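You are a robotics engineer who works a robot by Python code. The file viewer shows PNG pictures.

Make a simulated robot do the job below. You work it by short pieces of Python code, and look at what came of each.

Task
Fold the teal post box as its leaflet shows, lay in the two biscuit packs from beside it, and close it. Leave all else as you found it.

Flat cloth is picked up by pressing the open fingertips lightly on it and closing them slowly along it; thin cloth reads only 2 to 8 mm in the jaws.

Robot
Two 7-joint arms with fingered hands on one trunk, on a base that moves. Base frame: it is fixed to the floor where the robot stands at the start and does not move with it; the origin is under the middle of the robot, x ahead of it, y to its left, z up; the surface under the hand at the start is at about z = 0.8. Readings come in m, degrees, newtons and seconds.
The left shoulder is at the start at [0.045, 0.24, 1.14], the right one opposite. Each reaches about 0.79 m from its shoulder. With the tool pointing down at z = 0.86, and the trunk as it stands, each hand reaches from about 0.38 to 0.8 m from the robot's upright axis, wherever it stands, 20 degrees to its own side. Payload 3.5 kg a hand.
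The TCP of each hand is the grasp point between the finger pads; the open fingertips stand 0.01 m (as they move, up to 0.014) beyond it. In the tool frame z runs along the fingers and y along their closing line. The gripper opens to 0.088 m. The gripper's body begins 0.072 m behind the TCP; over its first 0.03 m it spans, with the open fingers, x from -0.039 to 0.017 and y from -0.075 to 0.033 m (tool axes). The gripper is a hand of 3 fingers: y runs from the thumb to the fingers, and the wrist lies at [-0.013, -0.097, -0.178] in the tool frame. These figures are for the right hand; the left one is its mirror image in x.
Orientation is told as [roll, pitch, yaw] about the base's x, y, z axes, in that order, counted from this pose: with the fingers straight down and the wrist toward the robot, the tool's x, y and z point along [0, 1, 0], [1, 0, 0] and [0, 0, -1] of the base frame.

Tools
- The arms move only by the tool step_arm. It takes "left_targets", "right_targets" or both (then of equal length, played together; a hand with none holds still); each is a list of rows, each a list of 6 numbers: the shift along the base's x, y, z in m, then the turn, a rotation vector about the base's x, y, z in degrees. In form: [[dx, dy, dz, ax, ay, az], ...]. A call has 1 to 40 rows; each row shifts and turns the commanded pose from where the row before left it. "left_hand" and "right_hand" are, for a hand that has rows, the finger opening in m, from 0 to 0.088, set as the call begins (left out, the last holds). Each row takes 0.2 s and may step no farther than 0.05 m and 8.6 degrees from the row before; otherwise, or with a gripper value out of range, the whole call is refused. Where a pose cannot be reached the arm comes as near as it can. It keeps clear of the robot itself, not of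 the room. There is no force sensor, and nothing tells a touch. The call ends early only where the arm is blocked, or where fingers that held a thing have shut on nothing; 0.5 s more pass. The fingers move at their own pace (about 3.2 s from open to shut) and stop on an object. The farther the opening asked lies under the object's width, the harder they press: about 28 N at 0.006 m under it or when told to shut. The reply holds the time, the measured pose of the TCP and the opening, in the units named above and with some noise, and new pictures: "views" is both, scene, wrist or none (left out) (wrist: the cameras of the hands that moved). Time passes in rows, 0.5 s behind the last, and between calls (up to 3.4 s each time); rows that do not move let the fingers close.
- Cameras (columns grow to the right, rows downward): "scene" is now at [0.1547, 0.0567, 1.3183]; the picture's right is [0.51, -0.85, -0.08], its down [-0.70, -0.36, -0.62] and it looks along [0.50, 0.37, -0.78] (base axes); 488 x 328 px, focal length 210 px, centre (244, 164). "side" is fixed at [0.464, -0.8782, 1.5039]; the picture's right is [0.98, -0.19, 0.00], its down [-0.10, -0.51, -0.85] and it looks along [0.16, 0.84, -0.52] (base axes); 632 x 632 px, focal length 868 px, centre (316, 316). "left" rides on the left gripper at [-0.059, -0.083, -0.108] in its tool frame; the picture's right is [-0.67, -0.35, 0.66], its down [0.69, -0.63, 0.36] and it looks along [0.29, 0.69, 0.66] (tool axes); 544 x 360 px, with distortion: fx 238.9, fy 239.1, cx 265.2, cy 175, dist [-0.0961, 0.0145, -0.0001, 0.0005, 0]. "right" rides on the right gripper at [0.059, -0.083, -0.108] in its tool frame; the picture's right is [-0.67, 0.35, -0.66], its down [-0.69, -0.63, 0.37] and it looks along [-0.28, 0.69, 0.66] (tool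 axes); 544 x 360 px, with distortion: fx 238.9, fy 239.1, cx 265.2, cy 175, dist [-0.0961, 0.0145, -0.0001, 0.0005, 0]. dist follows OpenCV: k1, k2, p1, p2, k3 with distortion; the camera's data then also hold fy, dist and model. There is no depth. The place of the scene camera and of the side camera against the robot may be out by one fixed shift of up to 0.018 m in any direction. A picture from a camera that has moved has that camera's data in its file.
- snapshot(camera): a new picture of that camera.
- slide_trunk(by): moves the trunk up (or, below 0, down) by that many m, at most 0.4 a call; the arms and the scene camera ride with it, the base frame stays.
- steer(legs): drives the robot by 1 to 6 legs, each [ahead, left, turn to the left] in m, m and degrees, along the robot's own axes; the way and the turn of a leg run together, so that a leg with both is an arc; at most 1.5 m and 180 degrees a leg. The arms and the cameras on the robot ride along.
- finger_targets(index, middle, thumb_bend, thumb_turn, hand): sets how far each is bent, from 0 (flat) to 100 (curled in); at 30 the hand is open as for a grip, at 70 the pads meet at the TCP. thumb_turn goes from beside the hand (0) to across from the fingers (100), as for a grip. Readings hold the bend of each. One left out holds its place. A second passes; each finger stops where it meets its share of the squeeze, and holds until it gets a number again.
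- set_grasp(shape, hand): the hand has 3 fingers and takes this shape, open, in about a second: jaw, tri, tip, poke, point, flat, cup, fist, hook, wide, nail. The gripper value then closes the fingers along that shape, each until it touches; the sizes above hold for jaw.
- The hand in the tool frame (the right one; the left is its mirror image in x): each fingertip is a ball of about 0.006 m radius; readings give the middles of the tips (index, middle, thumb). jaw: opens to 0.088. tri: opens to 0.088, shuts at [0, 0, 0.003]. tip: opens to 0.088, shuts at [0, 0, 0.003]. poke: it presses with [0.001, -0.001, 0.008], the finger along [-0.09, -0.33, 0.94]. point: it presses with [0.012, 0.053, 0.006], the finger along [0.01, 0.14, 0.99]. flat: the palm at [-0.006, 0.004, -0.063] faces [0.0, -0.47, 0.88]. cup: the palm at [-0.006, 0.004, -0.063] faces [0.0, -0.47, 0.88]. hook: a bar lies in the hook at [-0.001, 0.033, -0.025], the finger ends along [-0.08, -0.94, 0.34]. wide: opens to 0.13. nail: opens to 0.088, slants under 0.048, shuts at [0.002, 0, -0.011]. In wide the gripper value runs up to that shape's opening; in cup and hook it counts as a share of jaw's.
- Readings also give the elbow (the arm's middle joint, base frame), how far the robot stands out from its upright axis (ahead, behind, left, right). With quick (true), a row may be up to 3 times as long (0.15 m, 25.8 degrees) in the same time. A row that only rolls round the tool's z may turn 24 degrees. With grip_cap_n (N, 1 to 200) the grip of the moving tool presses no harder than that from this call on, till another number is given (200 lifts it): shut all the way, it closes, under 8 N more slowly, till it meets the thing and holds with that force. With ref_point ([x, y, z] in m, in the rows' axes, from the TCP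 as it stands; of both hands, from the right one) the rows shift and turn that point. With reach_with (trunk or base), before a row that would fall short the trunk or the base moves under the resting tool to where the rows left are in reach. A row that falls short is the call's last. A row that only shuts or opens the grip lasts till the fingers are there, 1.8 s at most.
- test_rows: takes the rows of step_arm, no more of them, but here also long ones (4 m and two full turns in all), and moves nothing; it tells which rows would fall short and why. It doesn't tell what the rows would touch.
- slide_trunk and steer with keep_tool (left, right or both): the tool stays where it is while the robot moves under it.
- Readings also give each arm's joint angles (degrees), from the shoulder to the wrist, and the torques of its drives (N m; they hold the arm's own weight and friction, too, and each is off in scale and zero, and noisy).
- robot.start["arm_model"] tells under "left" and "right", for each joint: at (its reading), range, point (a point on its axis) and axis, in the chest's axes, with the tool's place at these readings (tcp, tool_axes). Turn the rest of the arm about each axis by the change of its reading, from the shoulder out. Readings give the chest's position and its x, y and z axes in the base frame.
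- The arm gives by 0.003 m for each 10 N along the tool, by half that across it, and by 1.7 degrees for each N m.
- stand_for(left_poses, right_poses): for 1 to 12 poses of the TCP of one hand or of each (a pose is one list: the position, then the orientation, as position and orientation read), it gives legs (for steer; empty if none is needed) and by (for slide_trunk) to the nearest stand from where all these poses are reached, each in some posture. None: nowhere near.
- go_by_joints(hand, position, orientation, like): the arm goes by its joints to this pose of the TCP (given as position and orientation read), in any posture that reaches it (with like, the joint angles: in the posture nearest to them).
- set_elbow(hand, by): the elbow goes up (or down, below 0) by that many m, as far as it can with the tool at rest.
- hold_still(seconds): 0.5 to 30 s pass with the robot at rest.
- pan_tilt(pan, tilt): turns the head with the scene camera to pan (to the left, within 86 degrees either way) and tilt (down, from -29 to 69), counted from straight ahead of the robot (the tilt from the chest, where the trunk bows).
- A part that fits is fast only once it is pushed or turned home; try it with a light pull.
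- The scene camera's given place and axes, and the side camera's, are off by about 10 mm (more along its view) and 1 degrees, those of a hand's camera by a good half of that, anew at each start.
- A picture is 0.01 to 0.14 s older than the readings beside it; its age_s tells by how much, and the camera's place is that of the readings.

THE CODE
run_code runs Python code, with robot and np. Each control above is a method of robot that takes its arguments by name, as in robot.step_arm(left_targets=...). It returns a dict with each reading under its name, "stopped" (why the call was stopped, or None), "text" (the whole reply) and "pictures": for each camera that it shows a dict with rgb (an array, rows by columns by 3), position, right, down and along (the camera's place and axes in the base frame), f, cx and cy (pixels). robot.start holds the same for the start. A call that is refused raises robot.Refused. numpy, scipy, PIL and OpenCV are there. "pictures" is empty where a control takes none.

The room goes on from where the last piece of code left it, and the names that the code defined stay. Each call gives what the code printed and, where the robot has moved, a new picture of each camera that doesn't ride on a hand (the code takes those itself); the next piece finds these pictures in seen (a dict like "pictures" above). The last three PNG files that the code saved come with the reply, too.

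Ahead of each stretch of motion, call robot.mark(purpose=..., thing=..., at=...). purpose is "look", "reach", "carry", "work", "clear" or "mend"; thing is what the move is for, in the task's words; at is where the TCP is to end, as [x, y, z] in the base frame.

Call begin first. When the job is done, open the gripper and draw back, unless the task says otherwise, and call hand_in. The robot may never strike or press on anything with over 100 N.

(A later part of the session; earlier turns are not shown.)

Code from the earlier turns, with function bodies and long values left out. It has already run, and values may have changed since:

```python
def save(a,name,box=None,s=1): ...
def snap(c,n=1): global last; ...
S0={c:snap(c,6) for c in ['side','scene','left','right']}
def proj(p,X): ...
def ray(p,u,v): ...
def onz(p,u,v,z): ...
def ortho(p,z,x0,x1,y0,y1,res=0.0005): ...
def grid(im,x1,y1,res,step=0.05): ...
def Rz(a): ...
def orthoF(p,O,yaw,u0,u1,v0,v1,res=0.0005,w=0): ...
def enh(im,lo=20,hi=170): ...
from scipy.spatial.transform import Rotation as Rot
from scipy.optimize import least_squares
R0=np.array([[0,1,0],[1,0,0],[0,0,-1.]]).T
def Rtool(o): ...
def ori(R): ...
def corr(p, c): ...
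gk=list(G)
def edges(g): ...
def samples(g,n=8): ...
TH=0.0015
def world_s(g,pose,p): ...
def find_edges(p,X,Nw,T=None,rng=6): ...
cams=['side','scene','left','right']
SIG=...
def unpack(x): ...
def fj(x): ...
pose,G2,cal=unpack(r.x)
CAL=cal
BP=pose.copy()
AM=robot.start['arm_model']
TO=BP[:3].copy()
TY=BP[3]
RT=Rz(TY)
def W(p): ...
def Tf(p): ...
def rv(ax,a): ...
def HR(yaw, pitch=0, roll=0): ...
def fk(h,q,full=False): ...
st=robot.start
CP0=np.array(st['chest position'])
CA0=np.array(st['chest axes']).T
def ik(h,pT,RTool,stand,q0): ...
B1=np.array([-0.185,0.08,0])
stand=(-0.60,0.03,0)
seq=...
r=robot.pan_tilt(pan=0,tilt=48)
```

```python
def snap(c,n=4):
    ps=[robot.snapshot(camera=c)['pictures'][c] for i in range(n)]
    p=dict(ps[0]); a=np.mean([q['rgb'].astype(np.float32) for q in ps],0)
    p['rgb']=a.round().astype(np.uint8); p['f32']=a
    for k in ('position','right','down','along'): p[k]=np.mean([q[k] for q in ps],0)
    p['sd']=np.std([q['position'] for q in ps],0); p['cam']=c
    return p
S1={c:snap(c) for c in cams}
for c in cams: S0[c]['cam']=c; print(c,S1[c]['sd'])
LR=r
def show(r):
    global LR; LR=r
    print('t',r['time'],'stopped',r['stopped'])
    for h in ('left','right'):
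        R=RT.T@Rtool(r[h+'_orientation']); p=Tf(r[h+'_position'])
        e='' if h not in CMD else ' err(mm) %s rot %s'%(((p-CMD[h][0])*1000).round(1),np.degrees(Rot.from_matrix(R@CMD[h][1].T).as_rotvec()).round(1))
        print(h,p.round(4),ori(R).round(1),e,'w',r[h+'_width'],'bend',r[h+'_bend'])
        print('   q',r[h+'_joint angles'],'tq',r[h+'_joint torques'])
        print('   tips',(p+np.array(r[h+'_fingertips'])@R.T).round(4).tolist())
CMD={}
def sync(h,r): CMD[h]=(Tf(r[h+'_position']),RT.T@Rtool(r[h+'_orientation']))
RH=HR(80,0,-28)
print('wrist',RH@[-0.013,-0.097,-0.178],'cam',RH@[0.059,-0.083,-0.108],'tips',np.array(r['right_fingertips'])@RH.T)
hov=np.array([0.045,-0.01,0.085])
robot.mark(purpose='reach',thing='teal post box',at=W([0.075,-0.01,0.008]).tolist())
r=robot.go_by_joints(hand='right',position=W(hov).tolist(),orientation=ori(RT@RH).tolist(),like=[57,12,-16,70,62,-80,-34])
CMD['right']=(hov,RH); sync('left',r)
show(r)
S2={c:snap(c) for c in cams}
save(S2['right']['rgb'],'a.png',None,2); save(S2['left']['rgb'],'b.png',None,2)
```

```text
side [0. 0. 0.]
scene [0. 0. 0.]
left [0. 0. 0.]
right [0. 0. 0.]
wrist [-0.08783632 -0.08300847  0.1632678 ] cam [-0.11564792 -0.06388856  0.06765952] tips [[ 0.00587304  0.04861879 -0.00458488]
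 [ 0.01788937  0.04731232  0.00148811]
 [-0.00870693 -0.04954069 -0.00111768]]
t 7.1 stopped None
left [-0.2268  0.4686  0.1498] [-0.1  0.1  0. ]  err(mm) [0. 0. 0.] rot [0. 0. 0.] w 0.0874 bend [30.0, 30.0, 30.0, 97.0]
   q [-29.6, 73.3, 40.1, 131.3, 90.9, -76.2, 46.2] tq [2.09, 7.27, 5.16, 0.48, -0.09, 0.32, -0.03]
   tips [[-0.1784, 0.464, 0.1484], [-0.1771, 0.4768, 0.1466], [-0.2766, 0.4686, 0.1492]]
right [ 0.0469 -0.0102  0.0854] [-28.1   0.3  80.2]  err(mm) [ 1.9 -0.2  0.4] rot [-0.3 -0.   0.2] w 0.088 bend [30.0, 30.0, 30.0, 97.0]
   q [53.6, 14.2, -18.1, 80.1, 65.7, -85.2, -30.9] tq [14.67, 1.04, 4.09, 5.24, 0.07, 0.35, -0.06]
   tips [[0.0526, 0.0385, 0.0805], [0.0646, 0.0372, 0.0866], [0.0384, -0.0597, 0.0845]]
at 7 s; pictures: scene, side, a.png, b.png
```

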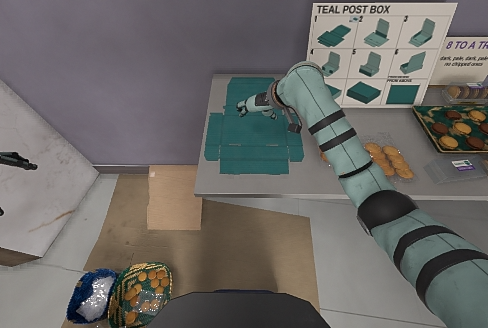

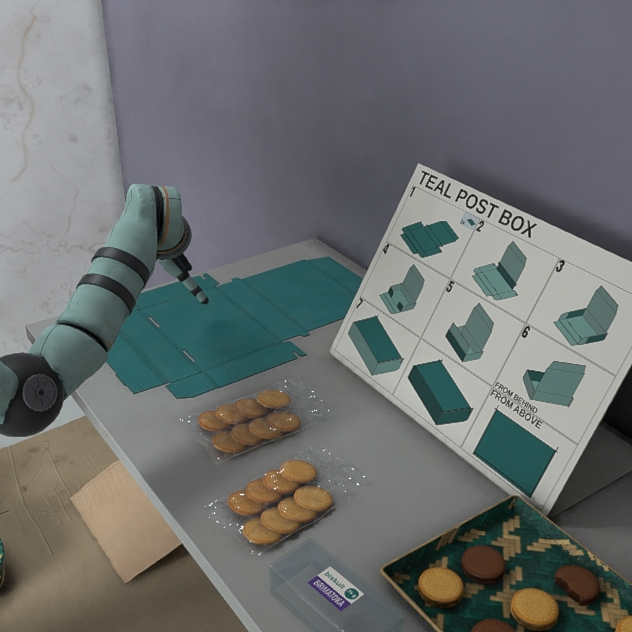

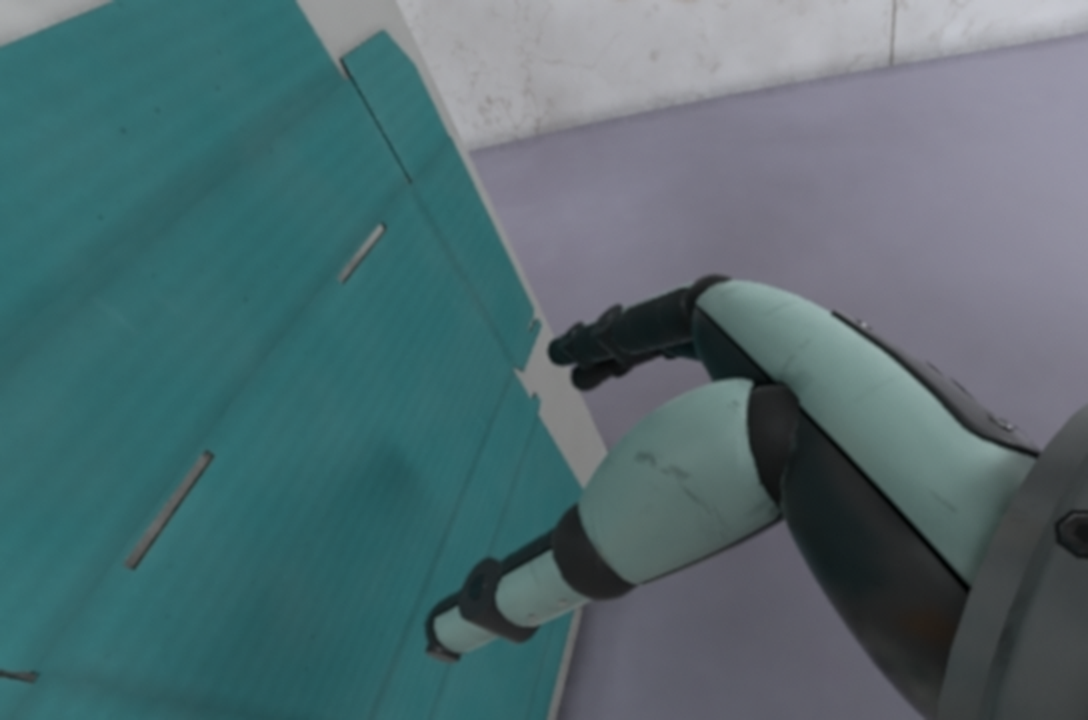

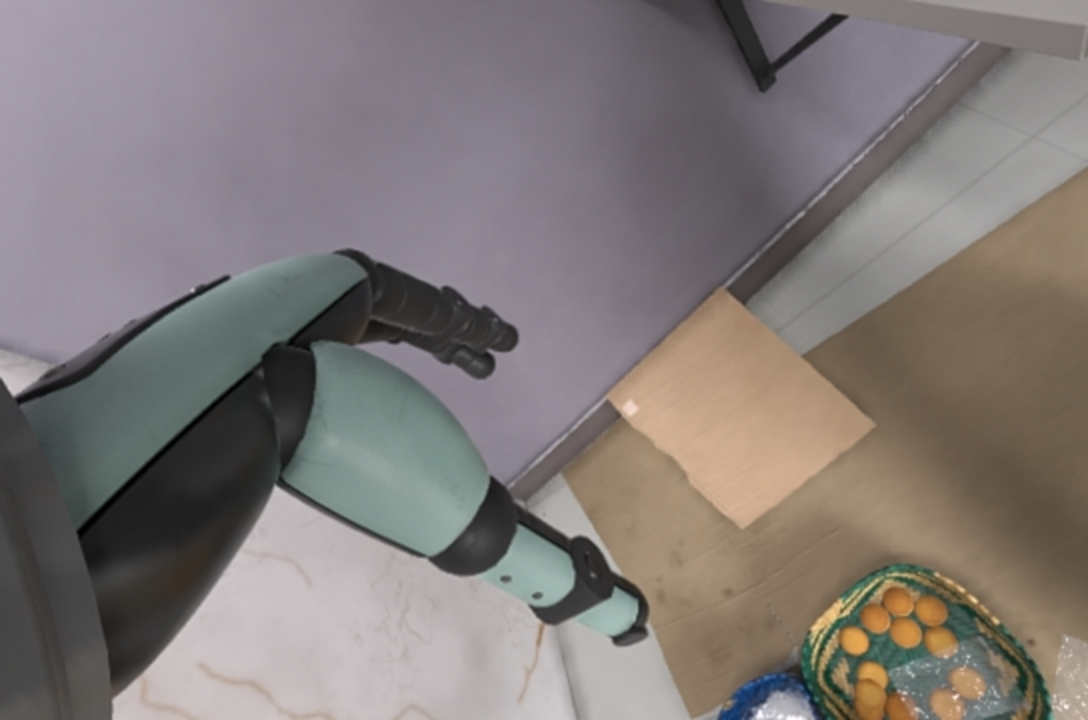

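```python
G=dict(G2)
VIEWS=[S0[c] for c in cams]+[S1['side'],S1['right'],S2['right'],S2['scene']]
def getobs(p,pose,rngs=(5,3)):
    q=corr(p,CAL[p['cam']]); pose0=pose.copy()
    for rng in rngs:
        X,Nw=world_s(G,pose,q); ob=find_edges(q,X,Nw,rng=rng)
        I=np.array([o[0] for o in ob]);A=np.array([o[1] for o in ob]);N=np.array([o[2] for o in ob])
        f=lambda x:np.r_[((proj(q,world_s(G,x,q)[0][I])-A)*N).sum(1),(x-pose0)/[.01,.01,.01,2]]
        r=least_squares(f,pose,loss='soft_l1',f_scale=0.5,x_scale=[.001,.001,.001,.3]); pose=r.x
    print(p['cam'],len(I),Tf(pose[:3]).round(4),pose[3].round(2),np.std(r.fun).round(2)); return I,A,N
VO=[getobs(p,BP.copy()) for p in VIEWS]
TIPOBS={'right':np.array([[561,351],[585,377],[445,630]])/2,'left':np.array([[506,338],[480,364],[630,613]])/2}
def tipsW(r,h): return np.array(r[h+'_position'])+np.array(r[h+'_fingertips'])@Rtool(r[h+'_orientation']).T
for h in ('left','right'): print(h,(2*proj(S0[h],tipsW(st,h))).round(0).tolist(),(2*proj(corr(S0[h],CAL[h]),tipsW(st,h))).round(0).tolist())
def fj(x):
    pose,g,cal=unpack(x); R=[]; nz=x[4+len(gk)+24:].reshape(-1,6)
    for p0,(I,A,N),n in zip(VIEWS,VO,nz):
        p=corr(p0,cal[p0['cam']]+(n if p0['cam']!='side' else 0))
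        R+=[((proj(p,world_s(g,pose,p)[0][I])-A)*N).sum(1)/0.5,n/np.r_[[.0007]*3,[.0015]*3]]
    for c in cams: R.append(cal[c]/SIG[c])
    for h in ('left','right'): R.append(((proj(corr(S0[h],cal[h]),tipsW(st,h))-TIPOBS[h])/np.array([[.7],[.7],[1.5]])).ravel())
    R.append([(g[k]-G[k])/(0.0001 if k=='ue' else 0.02) for k in gk]); return np.concatenate(R)
x0=np.r_[BP,[G[k] for k in gk],np.concatenate([CAL[c] for c in cams]),np.zeros(6*len(VIEWS))]
xs=np.ones(len(x0))*.001; xs[3]=.3
r=least_squares(fj,x0,loss='soft_l1',f_scale=2,x_scale=xs)
pose,G3,cal=unpack(r.x); sd=np.sqrt(np.diag(np.linalg.inv(r.jac.T@r.jac)))
print(Tf(pose[:3]).round(4),pose.round(4),sd[:4].round(4),np.std(r.fun)); print({k:float(round(v,4)) for k,v in G3.items()})
for c in cams: print(c,(cal[c][:3]*1000).round(1),np.degrees(cal[c][3:]).round(2))
im=grid(enh(orthoF(corr(S2['right'],cal['right']),pose[:3],pose[3],-0.11,0.20,-0.16,0.16,0.00025,0.0015)),0.20,0.16,0.00025,0.01)
save(im,'a.png')
```

```text
side 126 [-0. -0.  0.] 23.5 0.12
scene 130 [-0.0001 -0.      0.0001] 23.49 0.17
left 96 [-0. -0.  0.] 23.5 0.18
right 59 [ 0.     -0.0001 -0.0001] 23.52 0.23
side 134 [ 0.0002  0.0002 -0.0002] 23.51 0.11
right 115 [-0.0006 -0.0014  0.0014] 23.45 0.21
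right 56 [ 0.0051 -0.0058 -0.0008] 23.43 0.17
scene 124 [-0.0009  0.0006  0.0007] 23.54 0.21
left [[503.0, 338.0], [484.0, 360.0], [616.0, 602.0]] [[495.0, 341.0], [476.0, 364.0], [602.0, 602.0]]
right [[552.0, 339.0], [575.0, 362.0], [436.0, 602.0]] [[559.0, 347.0], [581.0, 370.0], [449.0, 609.0]]
[ 0.0065 -0.0005 -0.005 ] [ 0.4702  0.2429  0.7971 23.3655] [0.0007 0.0005 0.001  0.1279] 0.3924138931137804
{'wi': 0.1007, 'uf': -0.1035, 'vs': 0.1537, 'ue': -0.0594, 've': 0.1524, 'ur': 0.1487, 'wl': 0.1009, 'ul': 0.3588, 'wb': 0.1}
side [  5.2  -1.3 -13.6] [ 0.16  0.48 -0.01]
scene [10.4 -4.9 -1. ] [ 0.58 -0.6  -0.27]
left [-0.8  1.1  4.9] [0.56 0.1  0.12]
right [-2.6 -5.4  2.6] [ 0.05 -0.22  0.34]
at 7 s; pictures: a.png
```

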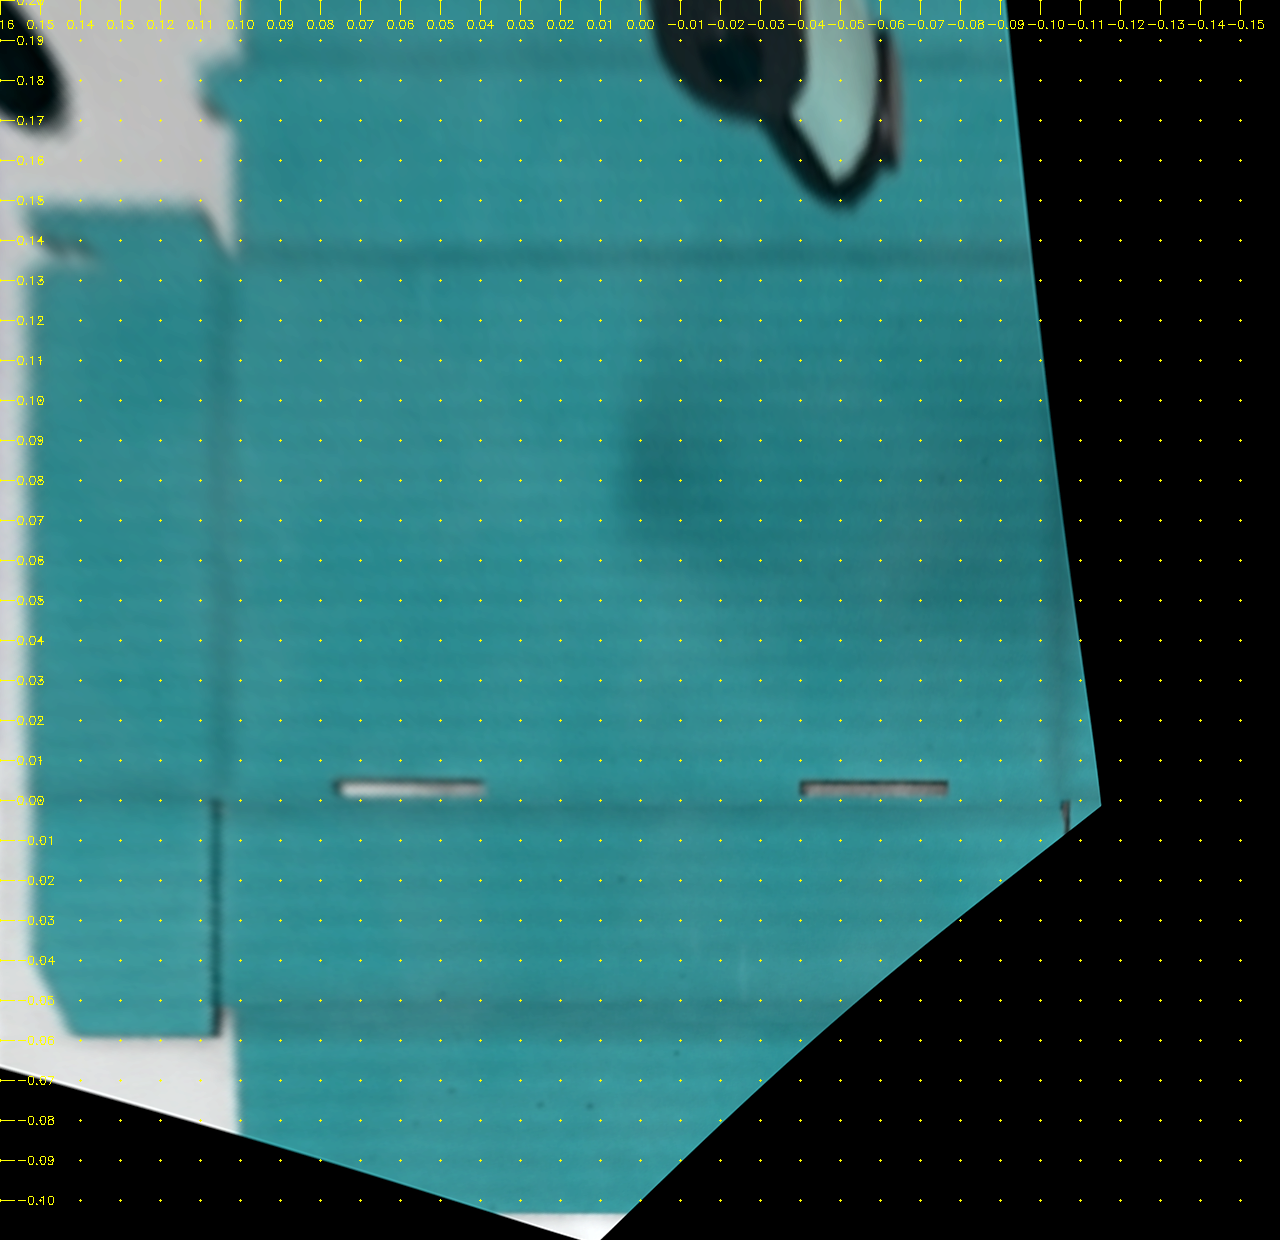

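```python
def reframe(pose):
    global TO,TY,RT,BP
    w={h:(W(CMD[h][0]),RT@CMD[h][1]) for h in CMD}
    BP=pose.copy(); TO=pose[:3].copy(); TY=pose[3]; RT=Rz(TY)
    for h in w: CMD[h]=(Tf(w[h][0]),RT.T@w[h][1])
reframe(pose); CAL=cal; G=dict(G3)
def seg(a,b,step=0.03,ang=7.5,n=None,ease=False):
    d=np.array(b[0])-a[0]; rvv=Rot.from_matrix(b[1]@a[1].T).as_rotvec(); k=1.4 if ease else 1
    if n is None: n=max(1,int(np.ceil(k*max(np.linalg.norm(d)/step,np.degrees(np.linalg.norm(rvv))/ang))))
    ts=np.arange(1,n+1)/n
    if ease: ts=ts-0.4*np.sin(2*np.pi*ts)/(2*np.pi)
    return [(a[0]+d*t,Rot.from_rotvec(rvv*t).as_matrix()@a[1]) for t in ts]
def rows_of(h,poses):
    p,R=CMD[h]; out=[]
    for q,S in poses:
        out.append(np.r_[RT@(np.array(q)-p),np.degrees(RT@Rot.from_matrix(S@R.T).as_rotvec())].tolist()); p,R=np.array(q),S
    return out
def play(left=None,right=None,test=False,quiet=False,**kw):
    n=max(len(left or []),len(right or [])); a={}; P_={}
    for h,l in (('left',left),('right',right)):
        if l: P_[h]=list(l)+[l[-1]]*(n-len(l)); a[h+'_targets']=rows_of(h,P_[h])
    if test:
        r=robot.test_rows(**a); print(n,'rows:',r['text']); return r
    r=robot.step_arm(**a,**kw)
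    for h in P_:
        CMD[h]=(np.array(P_[h][-1][0],float),P_[h][-1][1])
    show(r)
    if r['stopped']: print(r['text'])
    return r
r=robot.set_grasp(shape='wide',hand='right')
r=robot.set_grasp(shape='flat',hand='left'); show(r)
print(r['left_fingertips'],r['right_fingertips'])
S3={c:snap(c) for c in cams}
save(S3['right']['rgb'],'a.png',None,2); save(S3['left']['rgb'],'b.png',None,2)
```

```text
t 8.9 stopped None
left [-0.2345  0.4685  0.1549] [-0.1  0.1  0.1]  err(mm) [-0.1 -0.1  0.1] rot [-0.  0.  0.] w 0.0 bend [2.0, 2.0, 34.0, 19.0]
   q [-29.6, 73.3, 40.1, 131.3, 90.9, -76.2, 46.2] tq [1.88, 7.41, 5.31, 0.38, -0.06, 0.33, 0.04]
   tips [[-0.1565, 0.4591, 0.1714], [-0.1485, 0.4773, 0.1673], [-0.1911, 0.4277, 0.1936]]
right [ 0.0398 -0.0089  0.0909] [-28.    0.4  80.3]  err(mm) [1.2 0.6 0.9] rot [-0.4  0.1  0.2] w 0.1297 bend [13.0, 15.0, 0.0, 100.0]
   q [53.5, 14.3, -18.1, 80.4, 65.7, -85.4, -30.7] tq [14.77, 0.86, 4.49, 5.67, 0.16, 0.36, -0.05]
   tips [[0.0417, 0.0624, 0.0984], [0.0544, 0.0606, 0.1052], [0.0215, -0.0779, 0.1038]]
[[-0.0096, 0.078, -0.0166], [0.0086, 0.086, -0.0126], [-0.0409, 0.0432, -0.0387]] [[0.0051, 0.0705, -0.0118], [-0.0094, 0.0708, -0.0118], [-0.0002, -0.0712, -0.014]]
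at 9 s; pictures: scene, side, a.png, b.png
```

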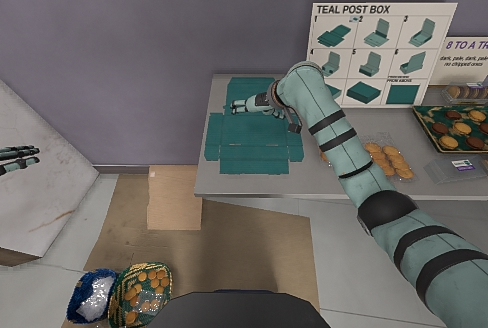

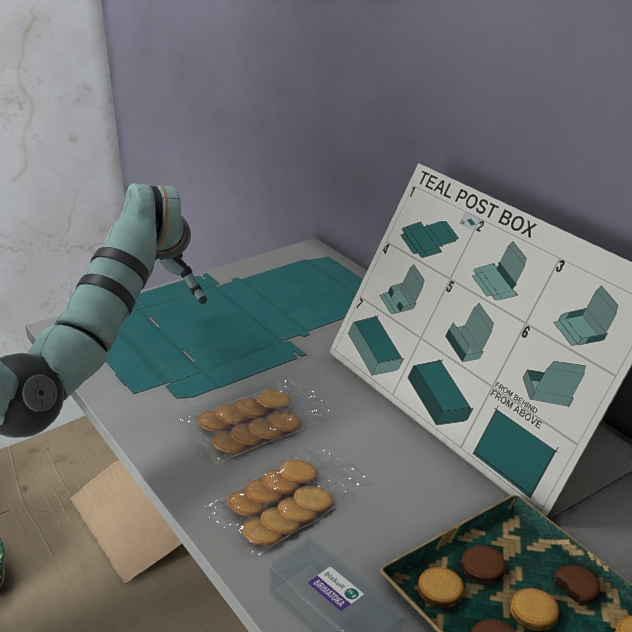

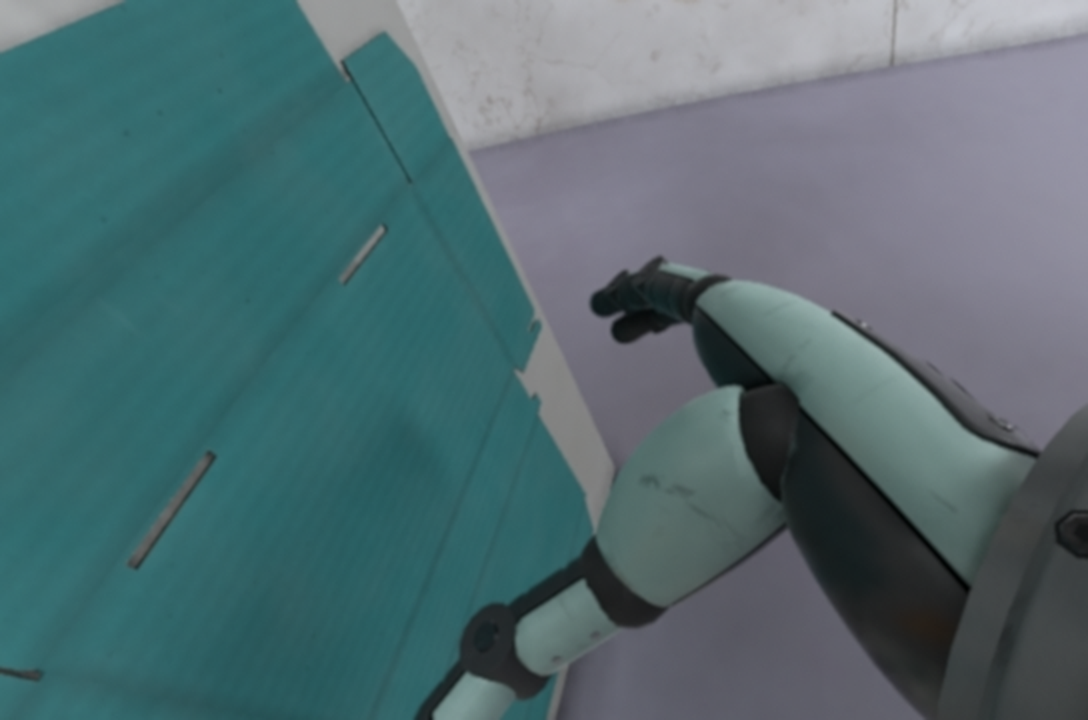

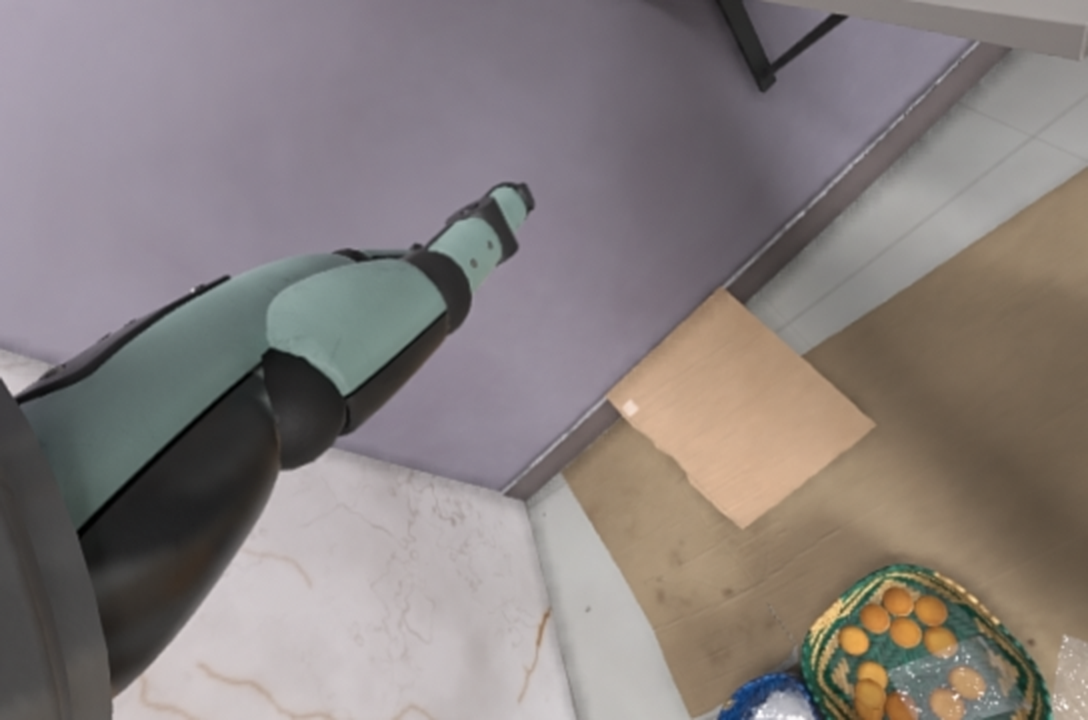

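```python
r=robot.finger_targets(thumb_bend=0,thumb_turn=100,hand='left')
TIPS={h:np.array(r[h+'_fingertips']) for h in ('left','right')}; print(TIPS)
def at(h,i,p,R): return (np.array(p,float)-R@TIPS[h][i],R)
RH=HR(84,2.3,-28); print((TIPS['right']@RH.T).round(4))
B1=np.array([-0.19,0.085,0])
LH=HR(-72,15,0); print((TIPS['left']@LH.T).round(4))
pr=seg(CMD['right'],at('right',0,(0.088,0.055,0.0075+0.008),RH),step=0.018,ease=True)
pl=seg(CMD['left'],at('left',0,B1+(0.185,0.135,0.05),LH),step=0.045,ang=8,ease=True)
pr=seg(CMD['right'],pr[-1],n=len(pl),ease=True)
t=play(pl,pr,test=True)
```

```text
{'left': array([[-0.0094,  0.0784, -0.0176],
       [ 0.0088,  0.089 , -0.0163],
       [-0.0325, -0.0652, -0.0099]]), 'right': array([[ 0.0051,  0.0705, -0.0118],
       [-0.0094,  0.0708, -0.0118],
       [-0.0002, -0.0712, -0.014 ]])}
[[-0.004   0.0708  0.0105]
 [ 0.0088  0.0697  0.0173]
 [-0.0125 -0.0708  0.0099]]
[[ 0.0131 -0.0706  0.0373]
 [ 0.0336 -0.075   0.0388]
 [-0.0512  0.0523 -0.0073]]
13 rows: every row is in reach
left fingertips at the last pose, as now bent (base frame): [[0.377, 0.442, 0.848], [0.398, 0.445, 0.849], [0.269, 0.528, 0.803]]
right fingertips at the last pose, as now bent (base frame): [[0.529, 0.327, 0.813], [0.541, 0.332, 0.819], [0.577, 0.195, 0.812]]
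at 11 s; pictures: scene, side
```

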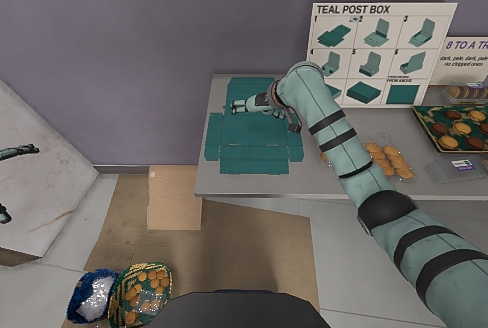

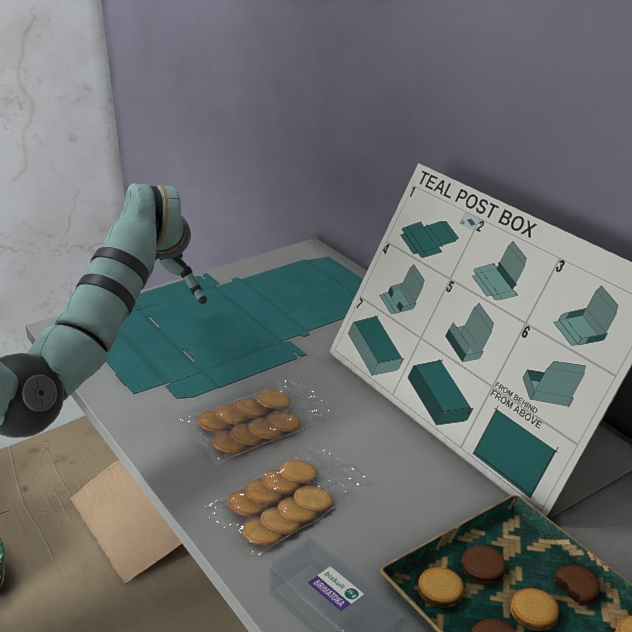

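```python
robot.mark(purpose='reach',thing='teal post box',at=W(pr[-1][0]).tolist())
r=play(pl,pr)
TIPS={h:np.array(r[h+'_fingertips']) for h in ('left','right')}; print(TIPS)
S4={c:snap(c) for c in cams}
save(S4['right']['rgb'],'a.png',None,2); save(S4['left']['rgb'],'b.png',None,2)
for c in ('right','left','scene'):
    VIEWS.append(S4[c]); VO.append(getobs(S4[c],BP.copy(),(8,4,3)))
```

```text
t 14.7 stopped None
left [-0.0214  0.288   0.0132] [  0.1 -15.1 -72. ]  err(mm) [-3.3 -2.6  0.5] rot [-0.1 -0.1  0.1] w 0.129 bend [4.0, 0.0, 10.0, 100.0]
   q [41.1, 42.9, -17.9, 66.8, 120.6, -84.0, -47.7] tq [12.47, 7.88, 4.24, 3.26, 0.54, 0.31, 0.05]
   tips [[-0.0083, 0.2175, 0.0506], [0.0122, 0.2131, 0.0521], [-0.044, 0.3501, 0.003]]
right [ 0.0927 -0.0155  0.0056] [-27.7  -1.9  84.8]  err(mm) [0.7 0.3 0.6] rot [-0.1  0.3 -0.2] w 0.1297 bend [13.0, 15.0, 0.0, 100.0]
   q [60.0, 12.1, -19.3, 48.4, 73.3, -63.5, -62.9] tq [16.04, 1.6, 3.52, 6.18, 0.41, 0.29, -0.03]
   tips [[0.089, 0.0553, 0.016], [0.1018, 0.0542, 0.0228], [0.0799, -0.0862, 0.0157]]
{'left': array([[-0.0094,  0.0784, -0.0176],
       [ 0.0088,  0.089 , -0.0163],
       [-0.0023, -0.0664, -0.0074]]), 'right': array([[ 0.0051,  0.0705, -0.0118],
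       [-0.0094,  0.0708, -0.0118],
       [-0.0002, -0.0712, -0.014 ]])}
right 12 [-0.      0.0012  0.0011] 23.44 0.11
left 92 [ 0.0007 -0.002   0.0011] 23.34 0.4
scene 129 [ 0.0003 -0.0005 -0.0003] 23.39 0.38
at 15 s; pictures: scene, side, a.png, b.png
```

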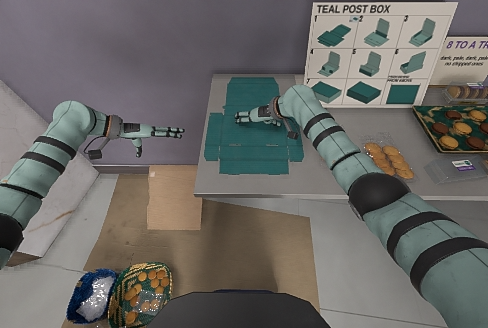

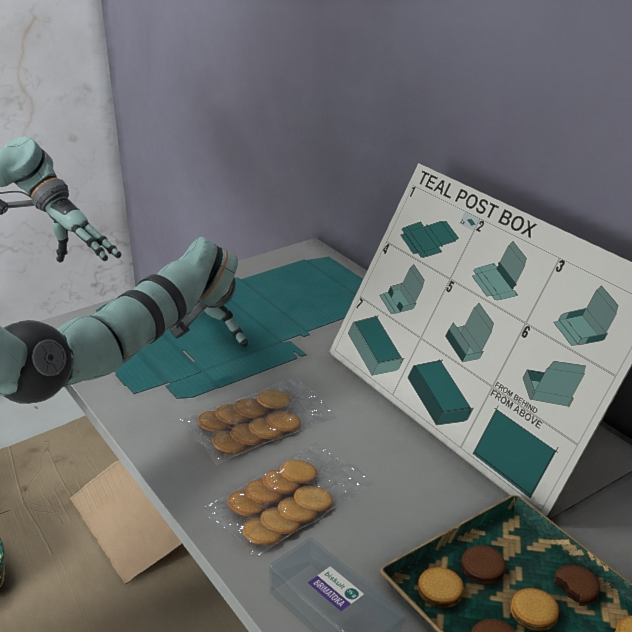

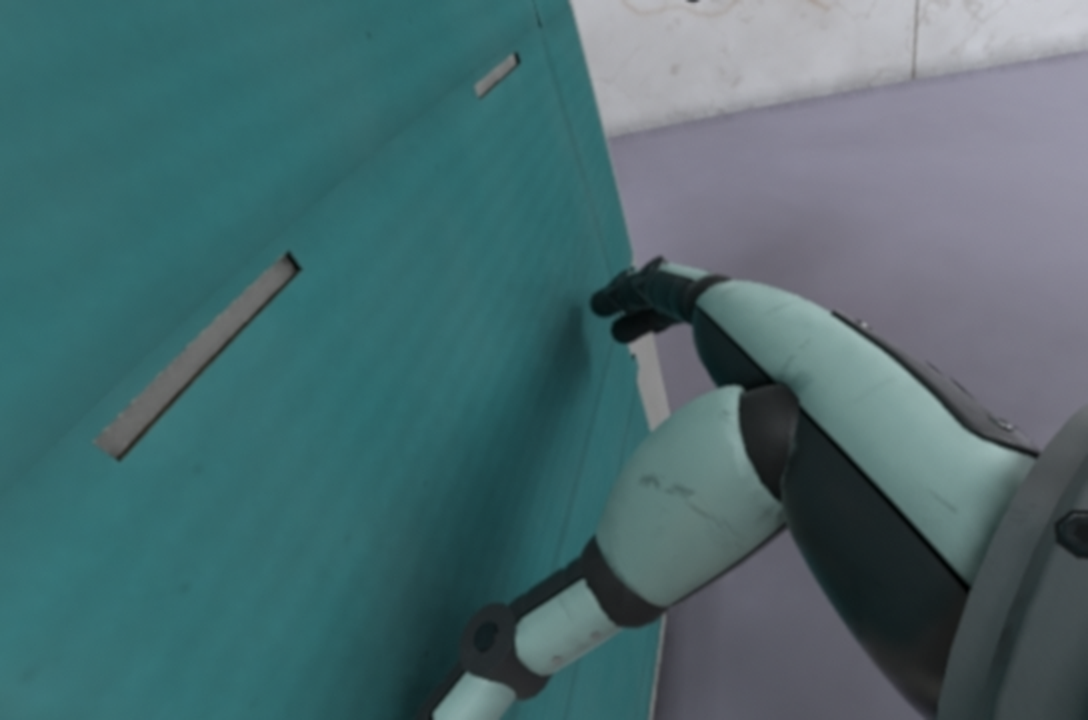

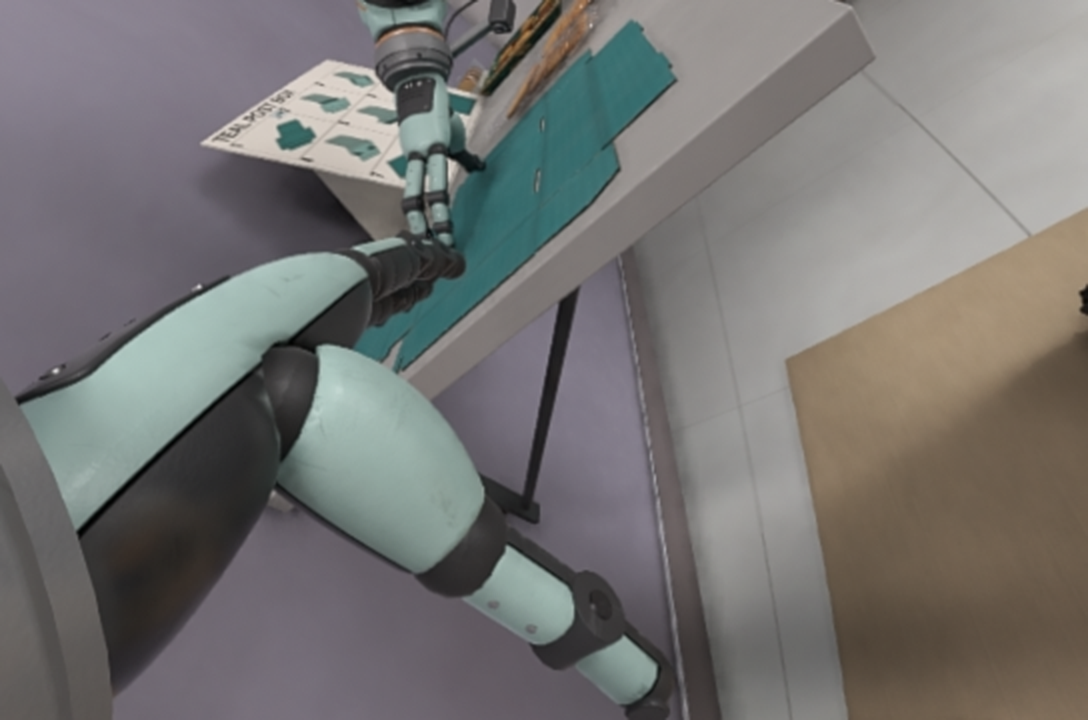

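```python
PTS=[(8,np.array([[95,441],[119,461],[301,268],[290,251],[474,92],[479,99],[520,62],[517,52]])/2)]
def slotpts(s):
    u0,u1,v0,v1=s
    return np.array([[u0,-v1],[u1,-v1],[u1,-v0],[u0,-v0],[u0,v0],[u1,v0],[u1,v1],[u0,v1]])
SL=np.array([0.0008,0.005,0.0397,0.0765])
def fj2(x):
    a=fj(x); pose,g,cal=unpack(x); nz=x[4+len(gk)+24:].reshape(-1,6); R=[a]
    for i,uv in PTS:
        p=corr(VIEWS[i],cal[VIEWS[i]['cam']]+nz[i]); X=np.c_[slotpts(SL)*g['vs']/0.1537,np.full(8,TH)]@Rz(pose[3]).T+pose[:3]
        R.append((proj(p,X)-uv).ravel()/0.8)
    return np.concatenate(R)
x0=np.r_[BP,[G[k] for k in gk],np.concatenate([CAL[c] for c in cams]),np.zeros(6*len(VIEWS))]
xs=np.ones(len(x0))*.001; xs[3]=.3
rr=least_squares(fj2,x0,loss='soft_l1',f_scale=2,x_scale=xs)
pose,G3,cal=unpack(rr.x); sd=np.sqrt(np.diag(np.linalg.inv(rr.jac.T@rr.jac)))
print(Tf(pose[:3]).round(4),pose.round(4),sd[:4].round(4),np.std(rr.fun)); print({k:float(round(v,4)) for k,v in G3.items()})
for c in cams: print(c,(cal[c][:3]*1000).round(1),np.degrees(cal[c][3:]).round(2))
print((rr.x[4+len(gk)+24:].reshape(-1,6)*1000).round(1))
```

```text
[-0.0001  0.      0.0012] [ 0.47    0.2428  0.7983 23.3355] [0.0005 0.0005 0.0006 0.1197] 0.518975891639619
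{'wi': 0.1005, 'uf': -0.1034, 'vs': 0.1533, 'ue': -0.0595, 've': 0.152, 'ur': 0.148, 'wl': 0.1007, 'ul': 0.3577, 'wb': 0.1}
side [  4.2  -1.7 -10.9] [0.18 0.49 0.01]
scene [10.2 -5.5 -0.8] [ 0.57 -0.6  -0.24]
left [-0.4  1.2  4.9] [0.63 0.05 0.12]
right [-2.4 -5.8  2.2] [-0.01 -0.25  0.35]
[[ 0.  -0.  -0.  -0.   0.  -0. ]
 [ 0.3  0.1 -0.1  0.1  0.4 -0.4]
 [ 0.6 -0.6 -0.1  0.5  0.6 -0.2]
 [ 0.3 -0.3 -0.1  0.3  0.6  0.9]
 [-0.   0.  -0.   0.  -0.  -0. ]
 [-0.1 -1.   0.3  0.4 -0.4  0.1]
 [ 0.4 -0.1  0.   0.5  1.1 -0.4]
 [-0.  -0.2  0.3 -0.  -0.3  0.2]
 [-0.4 -0.4 -0.3 -0.1 -1.1 -0.2]
 [ 0.6  0.3 -0.1  0.2 -0.1  0. ]
 [-0.1  0.1 -0.2  0.1 -0.3  0.2]]
at 15 s; pictures: none, as the robot has not moved
```

```python
reframe(pose); CAL=cal; G=dict(G3)
def force(r0,r1,h):
    q=np.array(r1[h+'_joint angles']); pos,R,pts,axs=fk(h,q,True)
    J=np.array([np.cross(a,pos-p) for a,p in zip(axs,pts)]); dt=np.array(r1[h+'_joint torques'])-r0[h+'_joint torques']
    wt=1/np.array([.4,.3,.3,.2,.08,.06,.05]); F=np.linalg.lstsq(J*wt[:,None],dt*wt,rcond=None)[0]
    return (RT.T@np.array(r1['chest axes']).T@F).round(1)
r_free=r
tg=at('right',0,(0.088,0.055,0.0045),RH)
r=play(right=seg(CMD['right'],tg,n=4,ease=True))
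print(force(r_free,r,'right'),r['right_fingertips'])
```

```text
t 15.9 stopped None
left [-0.021   0.2888  0.0114] [  0.2 -15.1 -72.1]  err(mm) [-2.9 -1.8 -0.1] rot [-0.  -0.2 -0.1] w 0.129 bend [4.0, 0.0, 10.0, 100.0]
   q [41.2, 42.8, -17.9, 66.5, 120.6, -84.1, -47.8] tq [13.1, 7.23, 4.5, 3.09, 0.5, 0.27, 0.04]
   tips [[-0.0082, 0.2182, 0.0488], [0.0124, 0.2138, 0.0504], [-0.0434, 0.3509, 0.0013]]
right [ 0.0908 -0.0157 -0.0025] [-27.8  -1.5  84.7]  err(mm) [-1.2  0.1  3.6] rot [-0.5  0.3 -0.4] w 0.1301 bend [13.0, 15.0, 0.0, 100.0]
   q [60.3, 11.5, -19.4, 46.4, 72.8, -62.1, -64.2] tq [11.44, 0.67, 1.93, 2.14, -0.04, 0.01, 0.05]
   tips [[0.0874, 0.0556, 0.0088], [0.1001, 0.0542, 0.0142], [0.0793, -0.0869, 0.0085]]
[  6.1   3.3 -12.8] [[0.0044, 0.0709, -0.013], [-0.0094, 0.0708, -0.0118], [-0.0017, -0.0717, -0.0136]]
at 16 s; pictures: scene, side
```

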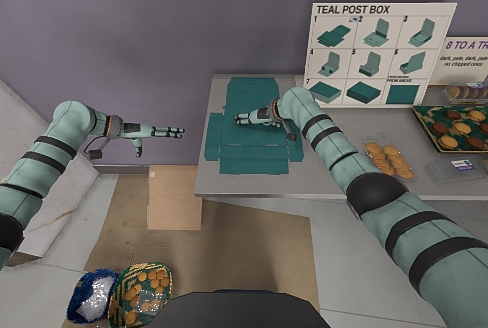

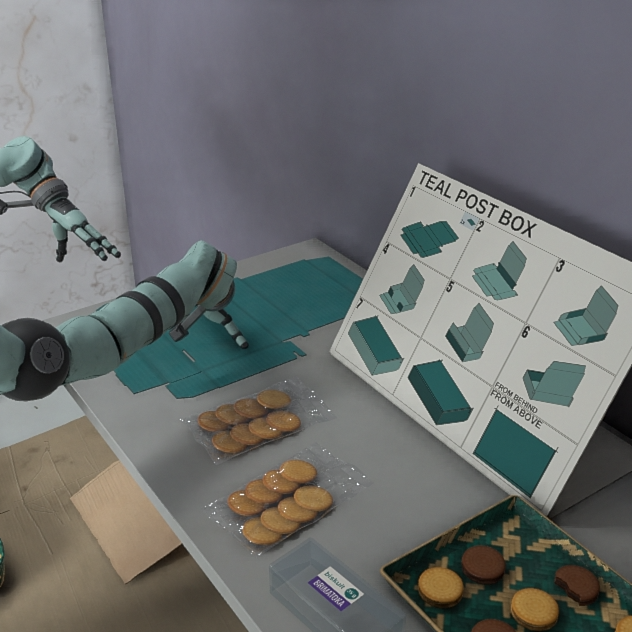

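```python
end=at('right',0,B1+(0.088,0.055,0.005),RH)
play(right=seg(CMD['right'],end,step=0.015),test=True)
robot.mark(purpose='carry',thing='teal post box',at=W(end[0]).tolist())
r=play(right=seg(CMD['right'],at('right',0,0.25*B1+(0.088,0.055,0.005),RH),n=5,ease=True))
print(force(r_free,r,'right'),r['right_fingertips'])
for c in ('left','scene','side'):
    getobs(snap(c,2),np.r_[W(0.24*B1),TY],(8,4,3))
```

```text
14 rows: every row is in reach
right fingertips at the last pose, as now bent (base frame): [[0.32, 0.331, 0.804], [0.333, 0.335, 0.809], [0.37, 0.198, 0.803]]
t 17.4 stopped None
left [-0.0206  0.2889  0.0114] [  0.2 -15.1 -71.9]  err(mm) [-2.5 -1.7 -0.1] rot [-0.  -0.2  0.1] w 0.129 bend [4.0, 0.0, 10.0, 100.0]
   q [41.2, 42.9, -17.9, 66.6, 120.6, -84.0, -47.8] tq [12.67, 7.43, 4.37, 3.07, 0.5, 0.29, 0.06]
   tips [[-0.0075, 0.2183, 0.0488], [0.013, 0.2139, 0.0504], [-0.0433, 0.3509, 0.0013]]
right [ 0.045   0.0051 -0.003 ] [-27.8  -1.4  85. ]  err(mm) [ 0.5 -0.4  2.6] rot [-0.6  0.3 -0.1] w 0.1296 bend [13.0, 15.0, 0.0, 100.0]
   q [51.3, 12.5, -23.1, 65.6, 66.6, -66.6, -50.3] tq [8.58, -0.51, 1.24, 1.32, 0.77, -0.4, 0.23]
   tips [[0.0413, 0.0763, 0.0082], [0.054, 0.075, 0.0136], [0.0334, -0.065, 0.0073]]
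[  2.3   5.9 -15.5] [[0.0044, 0.0709, -0.013], [-0.0094, 0.0708, -0.0118], [-0.0008, -0.0705, -0.0131]]
left 58 [-0.0361  0.0195  0.0011] 22.31 0.32
scene 127 [-0.036   0.0179 -0.0007] 22.13 0.22
side 102 [-0.0361  0.0193 -0.0004] 22.13 0.2
at 17 s; pictures: scene, side
```

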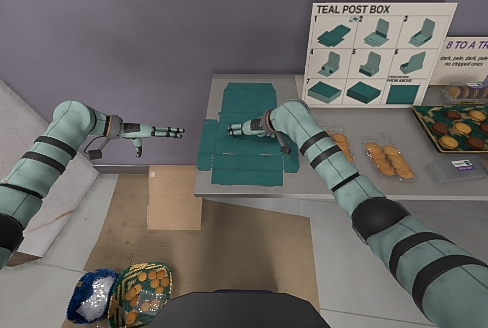

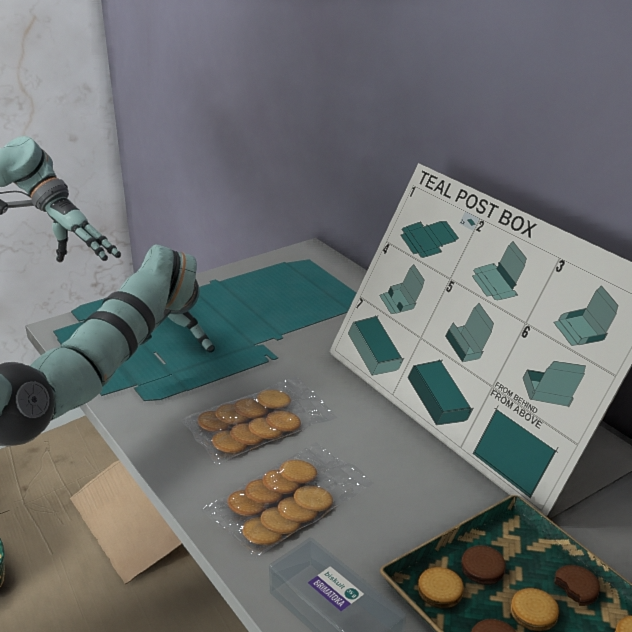

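```python
r=play(right=seg(CMD['right'],at('right',0,(0.088-0.10,0.055+0.06,0.0058),RH),n=5,ease=True))
print(force(r_free,r,'right'),r['right_fingertips'])
for c in ('left','scene','side'):
    getobs(snap(c,2),np.r_[W([-0.082,0.053,0]),TY-1.2],(8,4,3))
```

```text
t 18.9 stopped None
left [-0.0205  0.2887  0.0114] [  0.2 -15.1 -71.9]  err(mm) [-2.4 -1.9 -0.1] rot [-0.  -0.2  0.1] w 0.129 bend [4.0, 0.0, 10.0, 100.0]
   q [41.2, 42.8, -17.9, 66.5, 120.6, -84.1, -47.8] tq [12.72, 7.61, 4.2, 2.98, 0.52, 0.29, 0.07]
   tips [[-0.0074, 0.2182, 0.0488], [0.0132, 0.2138, 0.0504], [-0.0432, 0.3508, 0.0013]]
right [-0.0063  0.0431 -0.0004] [-27.7  -1.4  85. ]  err(mm) [ 1.7 -1.1  4.4] rot [-0.6  0.4 -0.1] w 0.129 bend [13.0, 15.0, 0.0, 100.0]
   q [46.0, 12.7, -30.4, 79.3, 59.8, -68.1, -36.2] tq [8.27, -0.85, 1.82, 3.1, 0.92, 0.0, 0.19]
   tips [[-0.0093, 0.113, 0.0094], [0.0027, 0.113, 0.0162], [-0.019, -0.0276, 0.0089]]
[  1.5   6.5 -12.8] [[0.0043, 0.0696, -0.0114], [-0.0094, 0.0708, -0.0118], [0.0006, -0.0713, -0.0128]]
left 37 [-0.0887  0.0569  0.0014] 21.37 0.8
scene 87 [-0.0884  0.0558 -0.0007] 21.25 0.32
side 111 [-0.088   0.0577 -0.0009] 21.19 0.16
at 19 s; pictures: scene, side
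```

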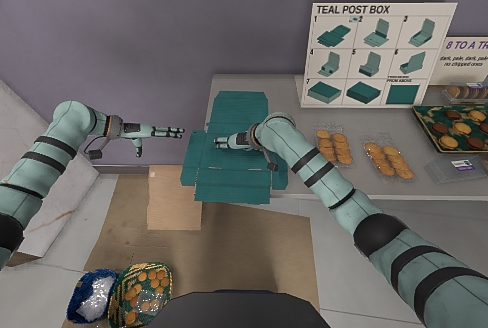

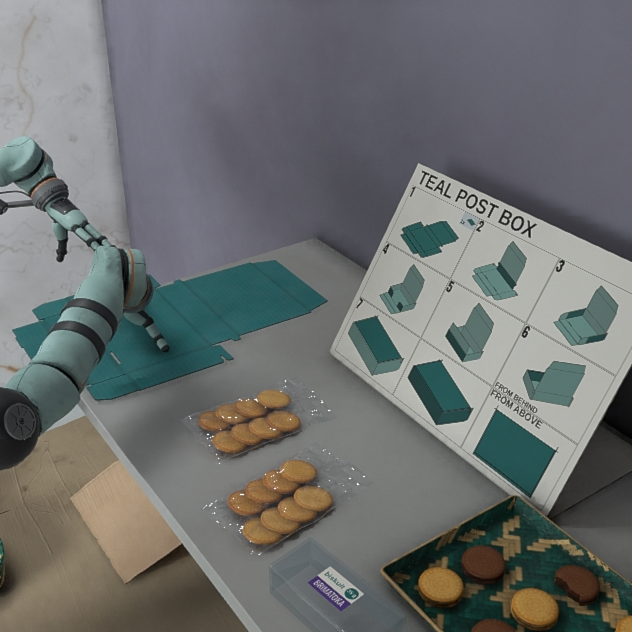

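```python
r=play(right=seg(CMD['right'],(CMD['right'][0]+[-0.097,0.037,0],RH),n=8,ease=True))
print(force(r_free,r,'right'),r['right_fingertips'])
S={c:snap(c,3) for c in cams}
for c in ('left','scene','side'):
    getobs(S[c],np.r_[W([-0.185,0.094,0]),TY-2.8],(8,4,3))
save(S['left']['rgb'],'b.png',None,2)
```

```text
t 20.9 stopped None
left [-0.0204  0.2889  0.0113] [  0.1 -15.1 -71.9]  err(mm) [-2.3 -1.7 -0.2] rot [-0.1 -0.1  0.1] w 0.129 bend [4.0, 0.0, 10.0, 100.0]
   q [41.2, 42.8, -17.9, 66.5, 120.6, -84.1, -47.8] tq [12.61, 7.51, 4.4, 3.2, 0.48, 0.26, 0.02]
   tips [[-0.0073, 0.2184, 0.0487], [0.0133, 0.214, 0.0503], [-0.0431, 0.3509, 0.0012]]
right [-0.1036  0.0813 -0.0025] [-27.7  -1.4  85. ]  err(mm) [1.4 0.1 2.3] rot [-0.6  0.4 -0.1] w 0.1295 bend [13.0, 15.0, 0.0, 100.0]
   q [36.8, 12.6, -39.5, 99.0, 48.8, -74.6, -18.2] tq [6.7, -1.57, 1.16, 2.15, 0.96, 0.1, 0.2]
   tips [[-0.1071, 0.1529, 0.0073], [-0.0946, 0.1512, 0.0141], [-0.1153, 0.011, 0.008]]
[  2.    8.5 -15.9] [[0.0049, 0.0713, -0.0116], [-0.0094, 0.0708, -0.0118], [-0.0008, -0.0708, -0.0133]]
left 30 [-0.1828  0.0929  0.0012] 21.36 0.18
scene 86 [-0.1829  0.0931 -0.0005] 21.2 0.22
side 63 [-0.1819  0.0957 -0.0012] 21.11 0.19
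at 21 s; pictures: scene, side, b.png
```

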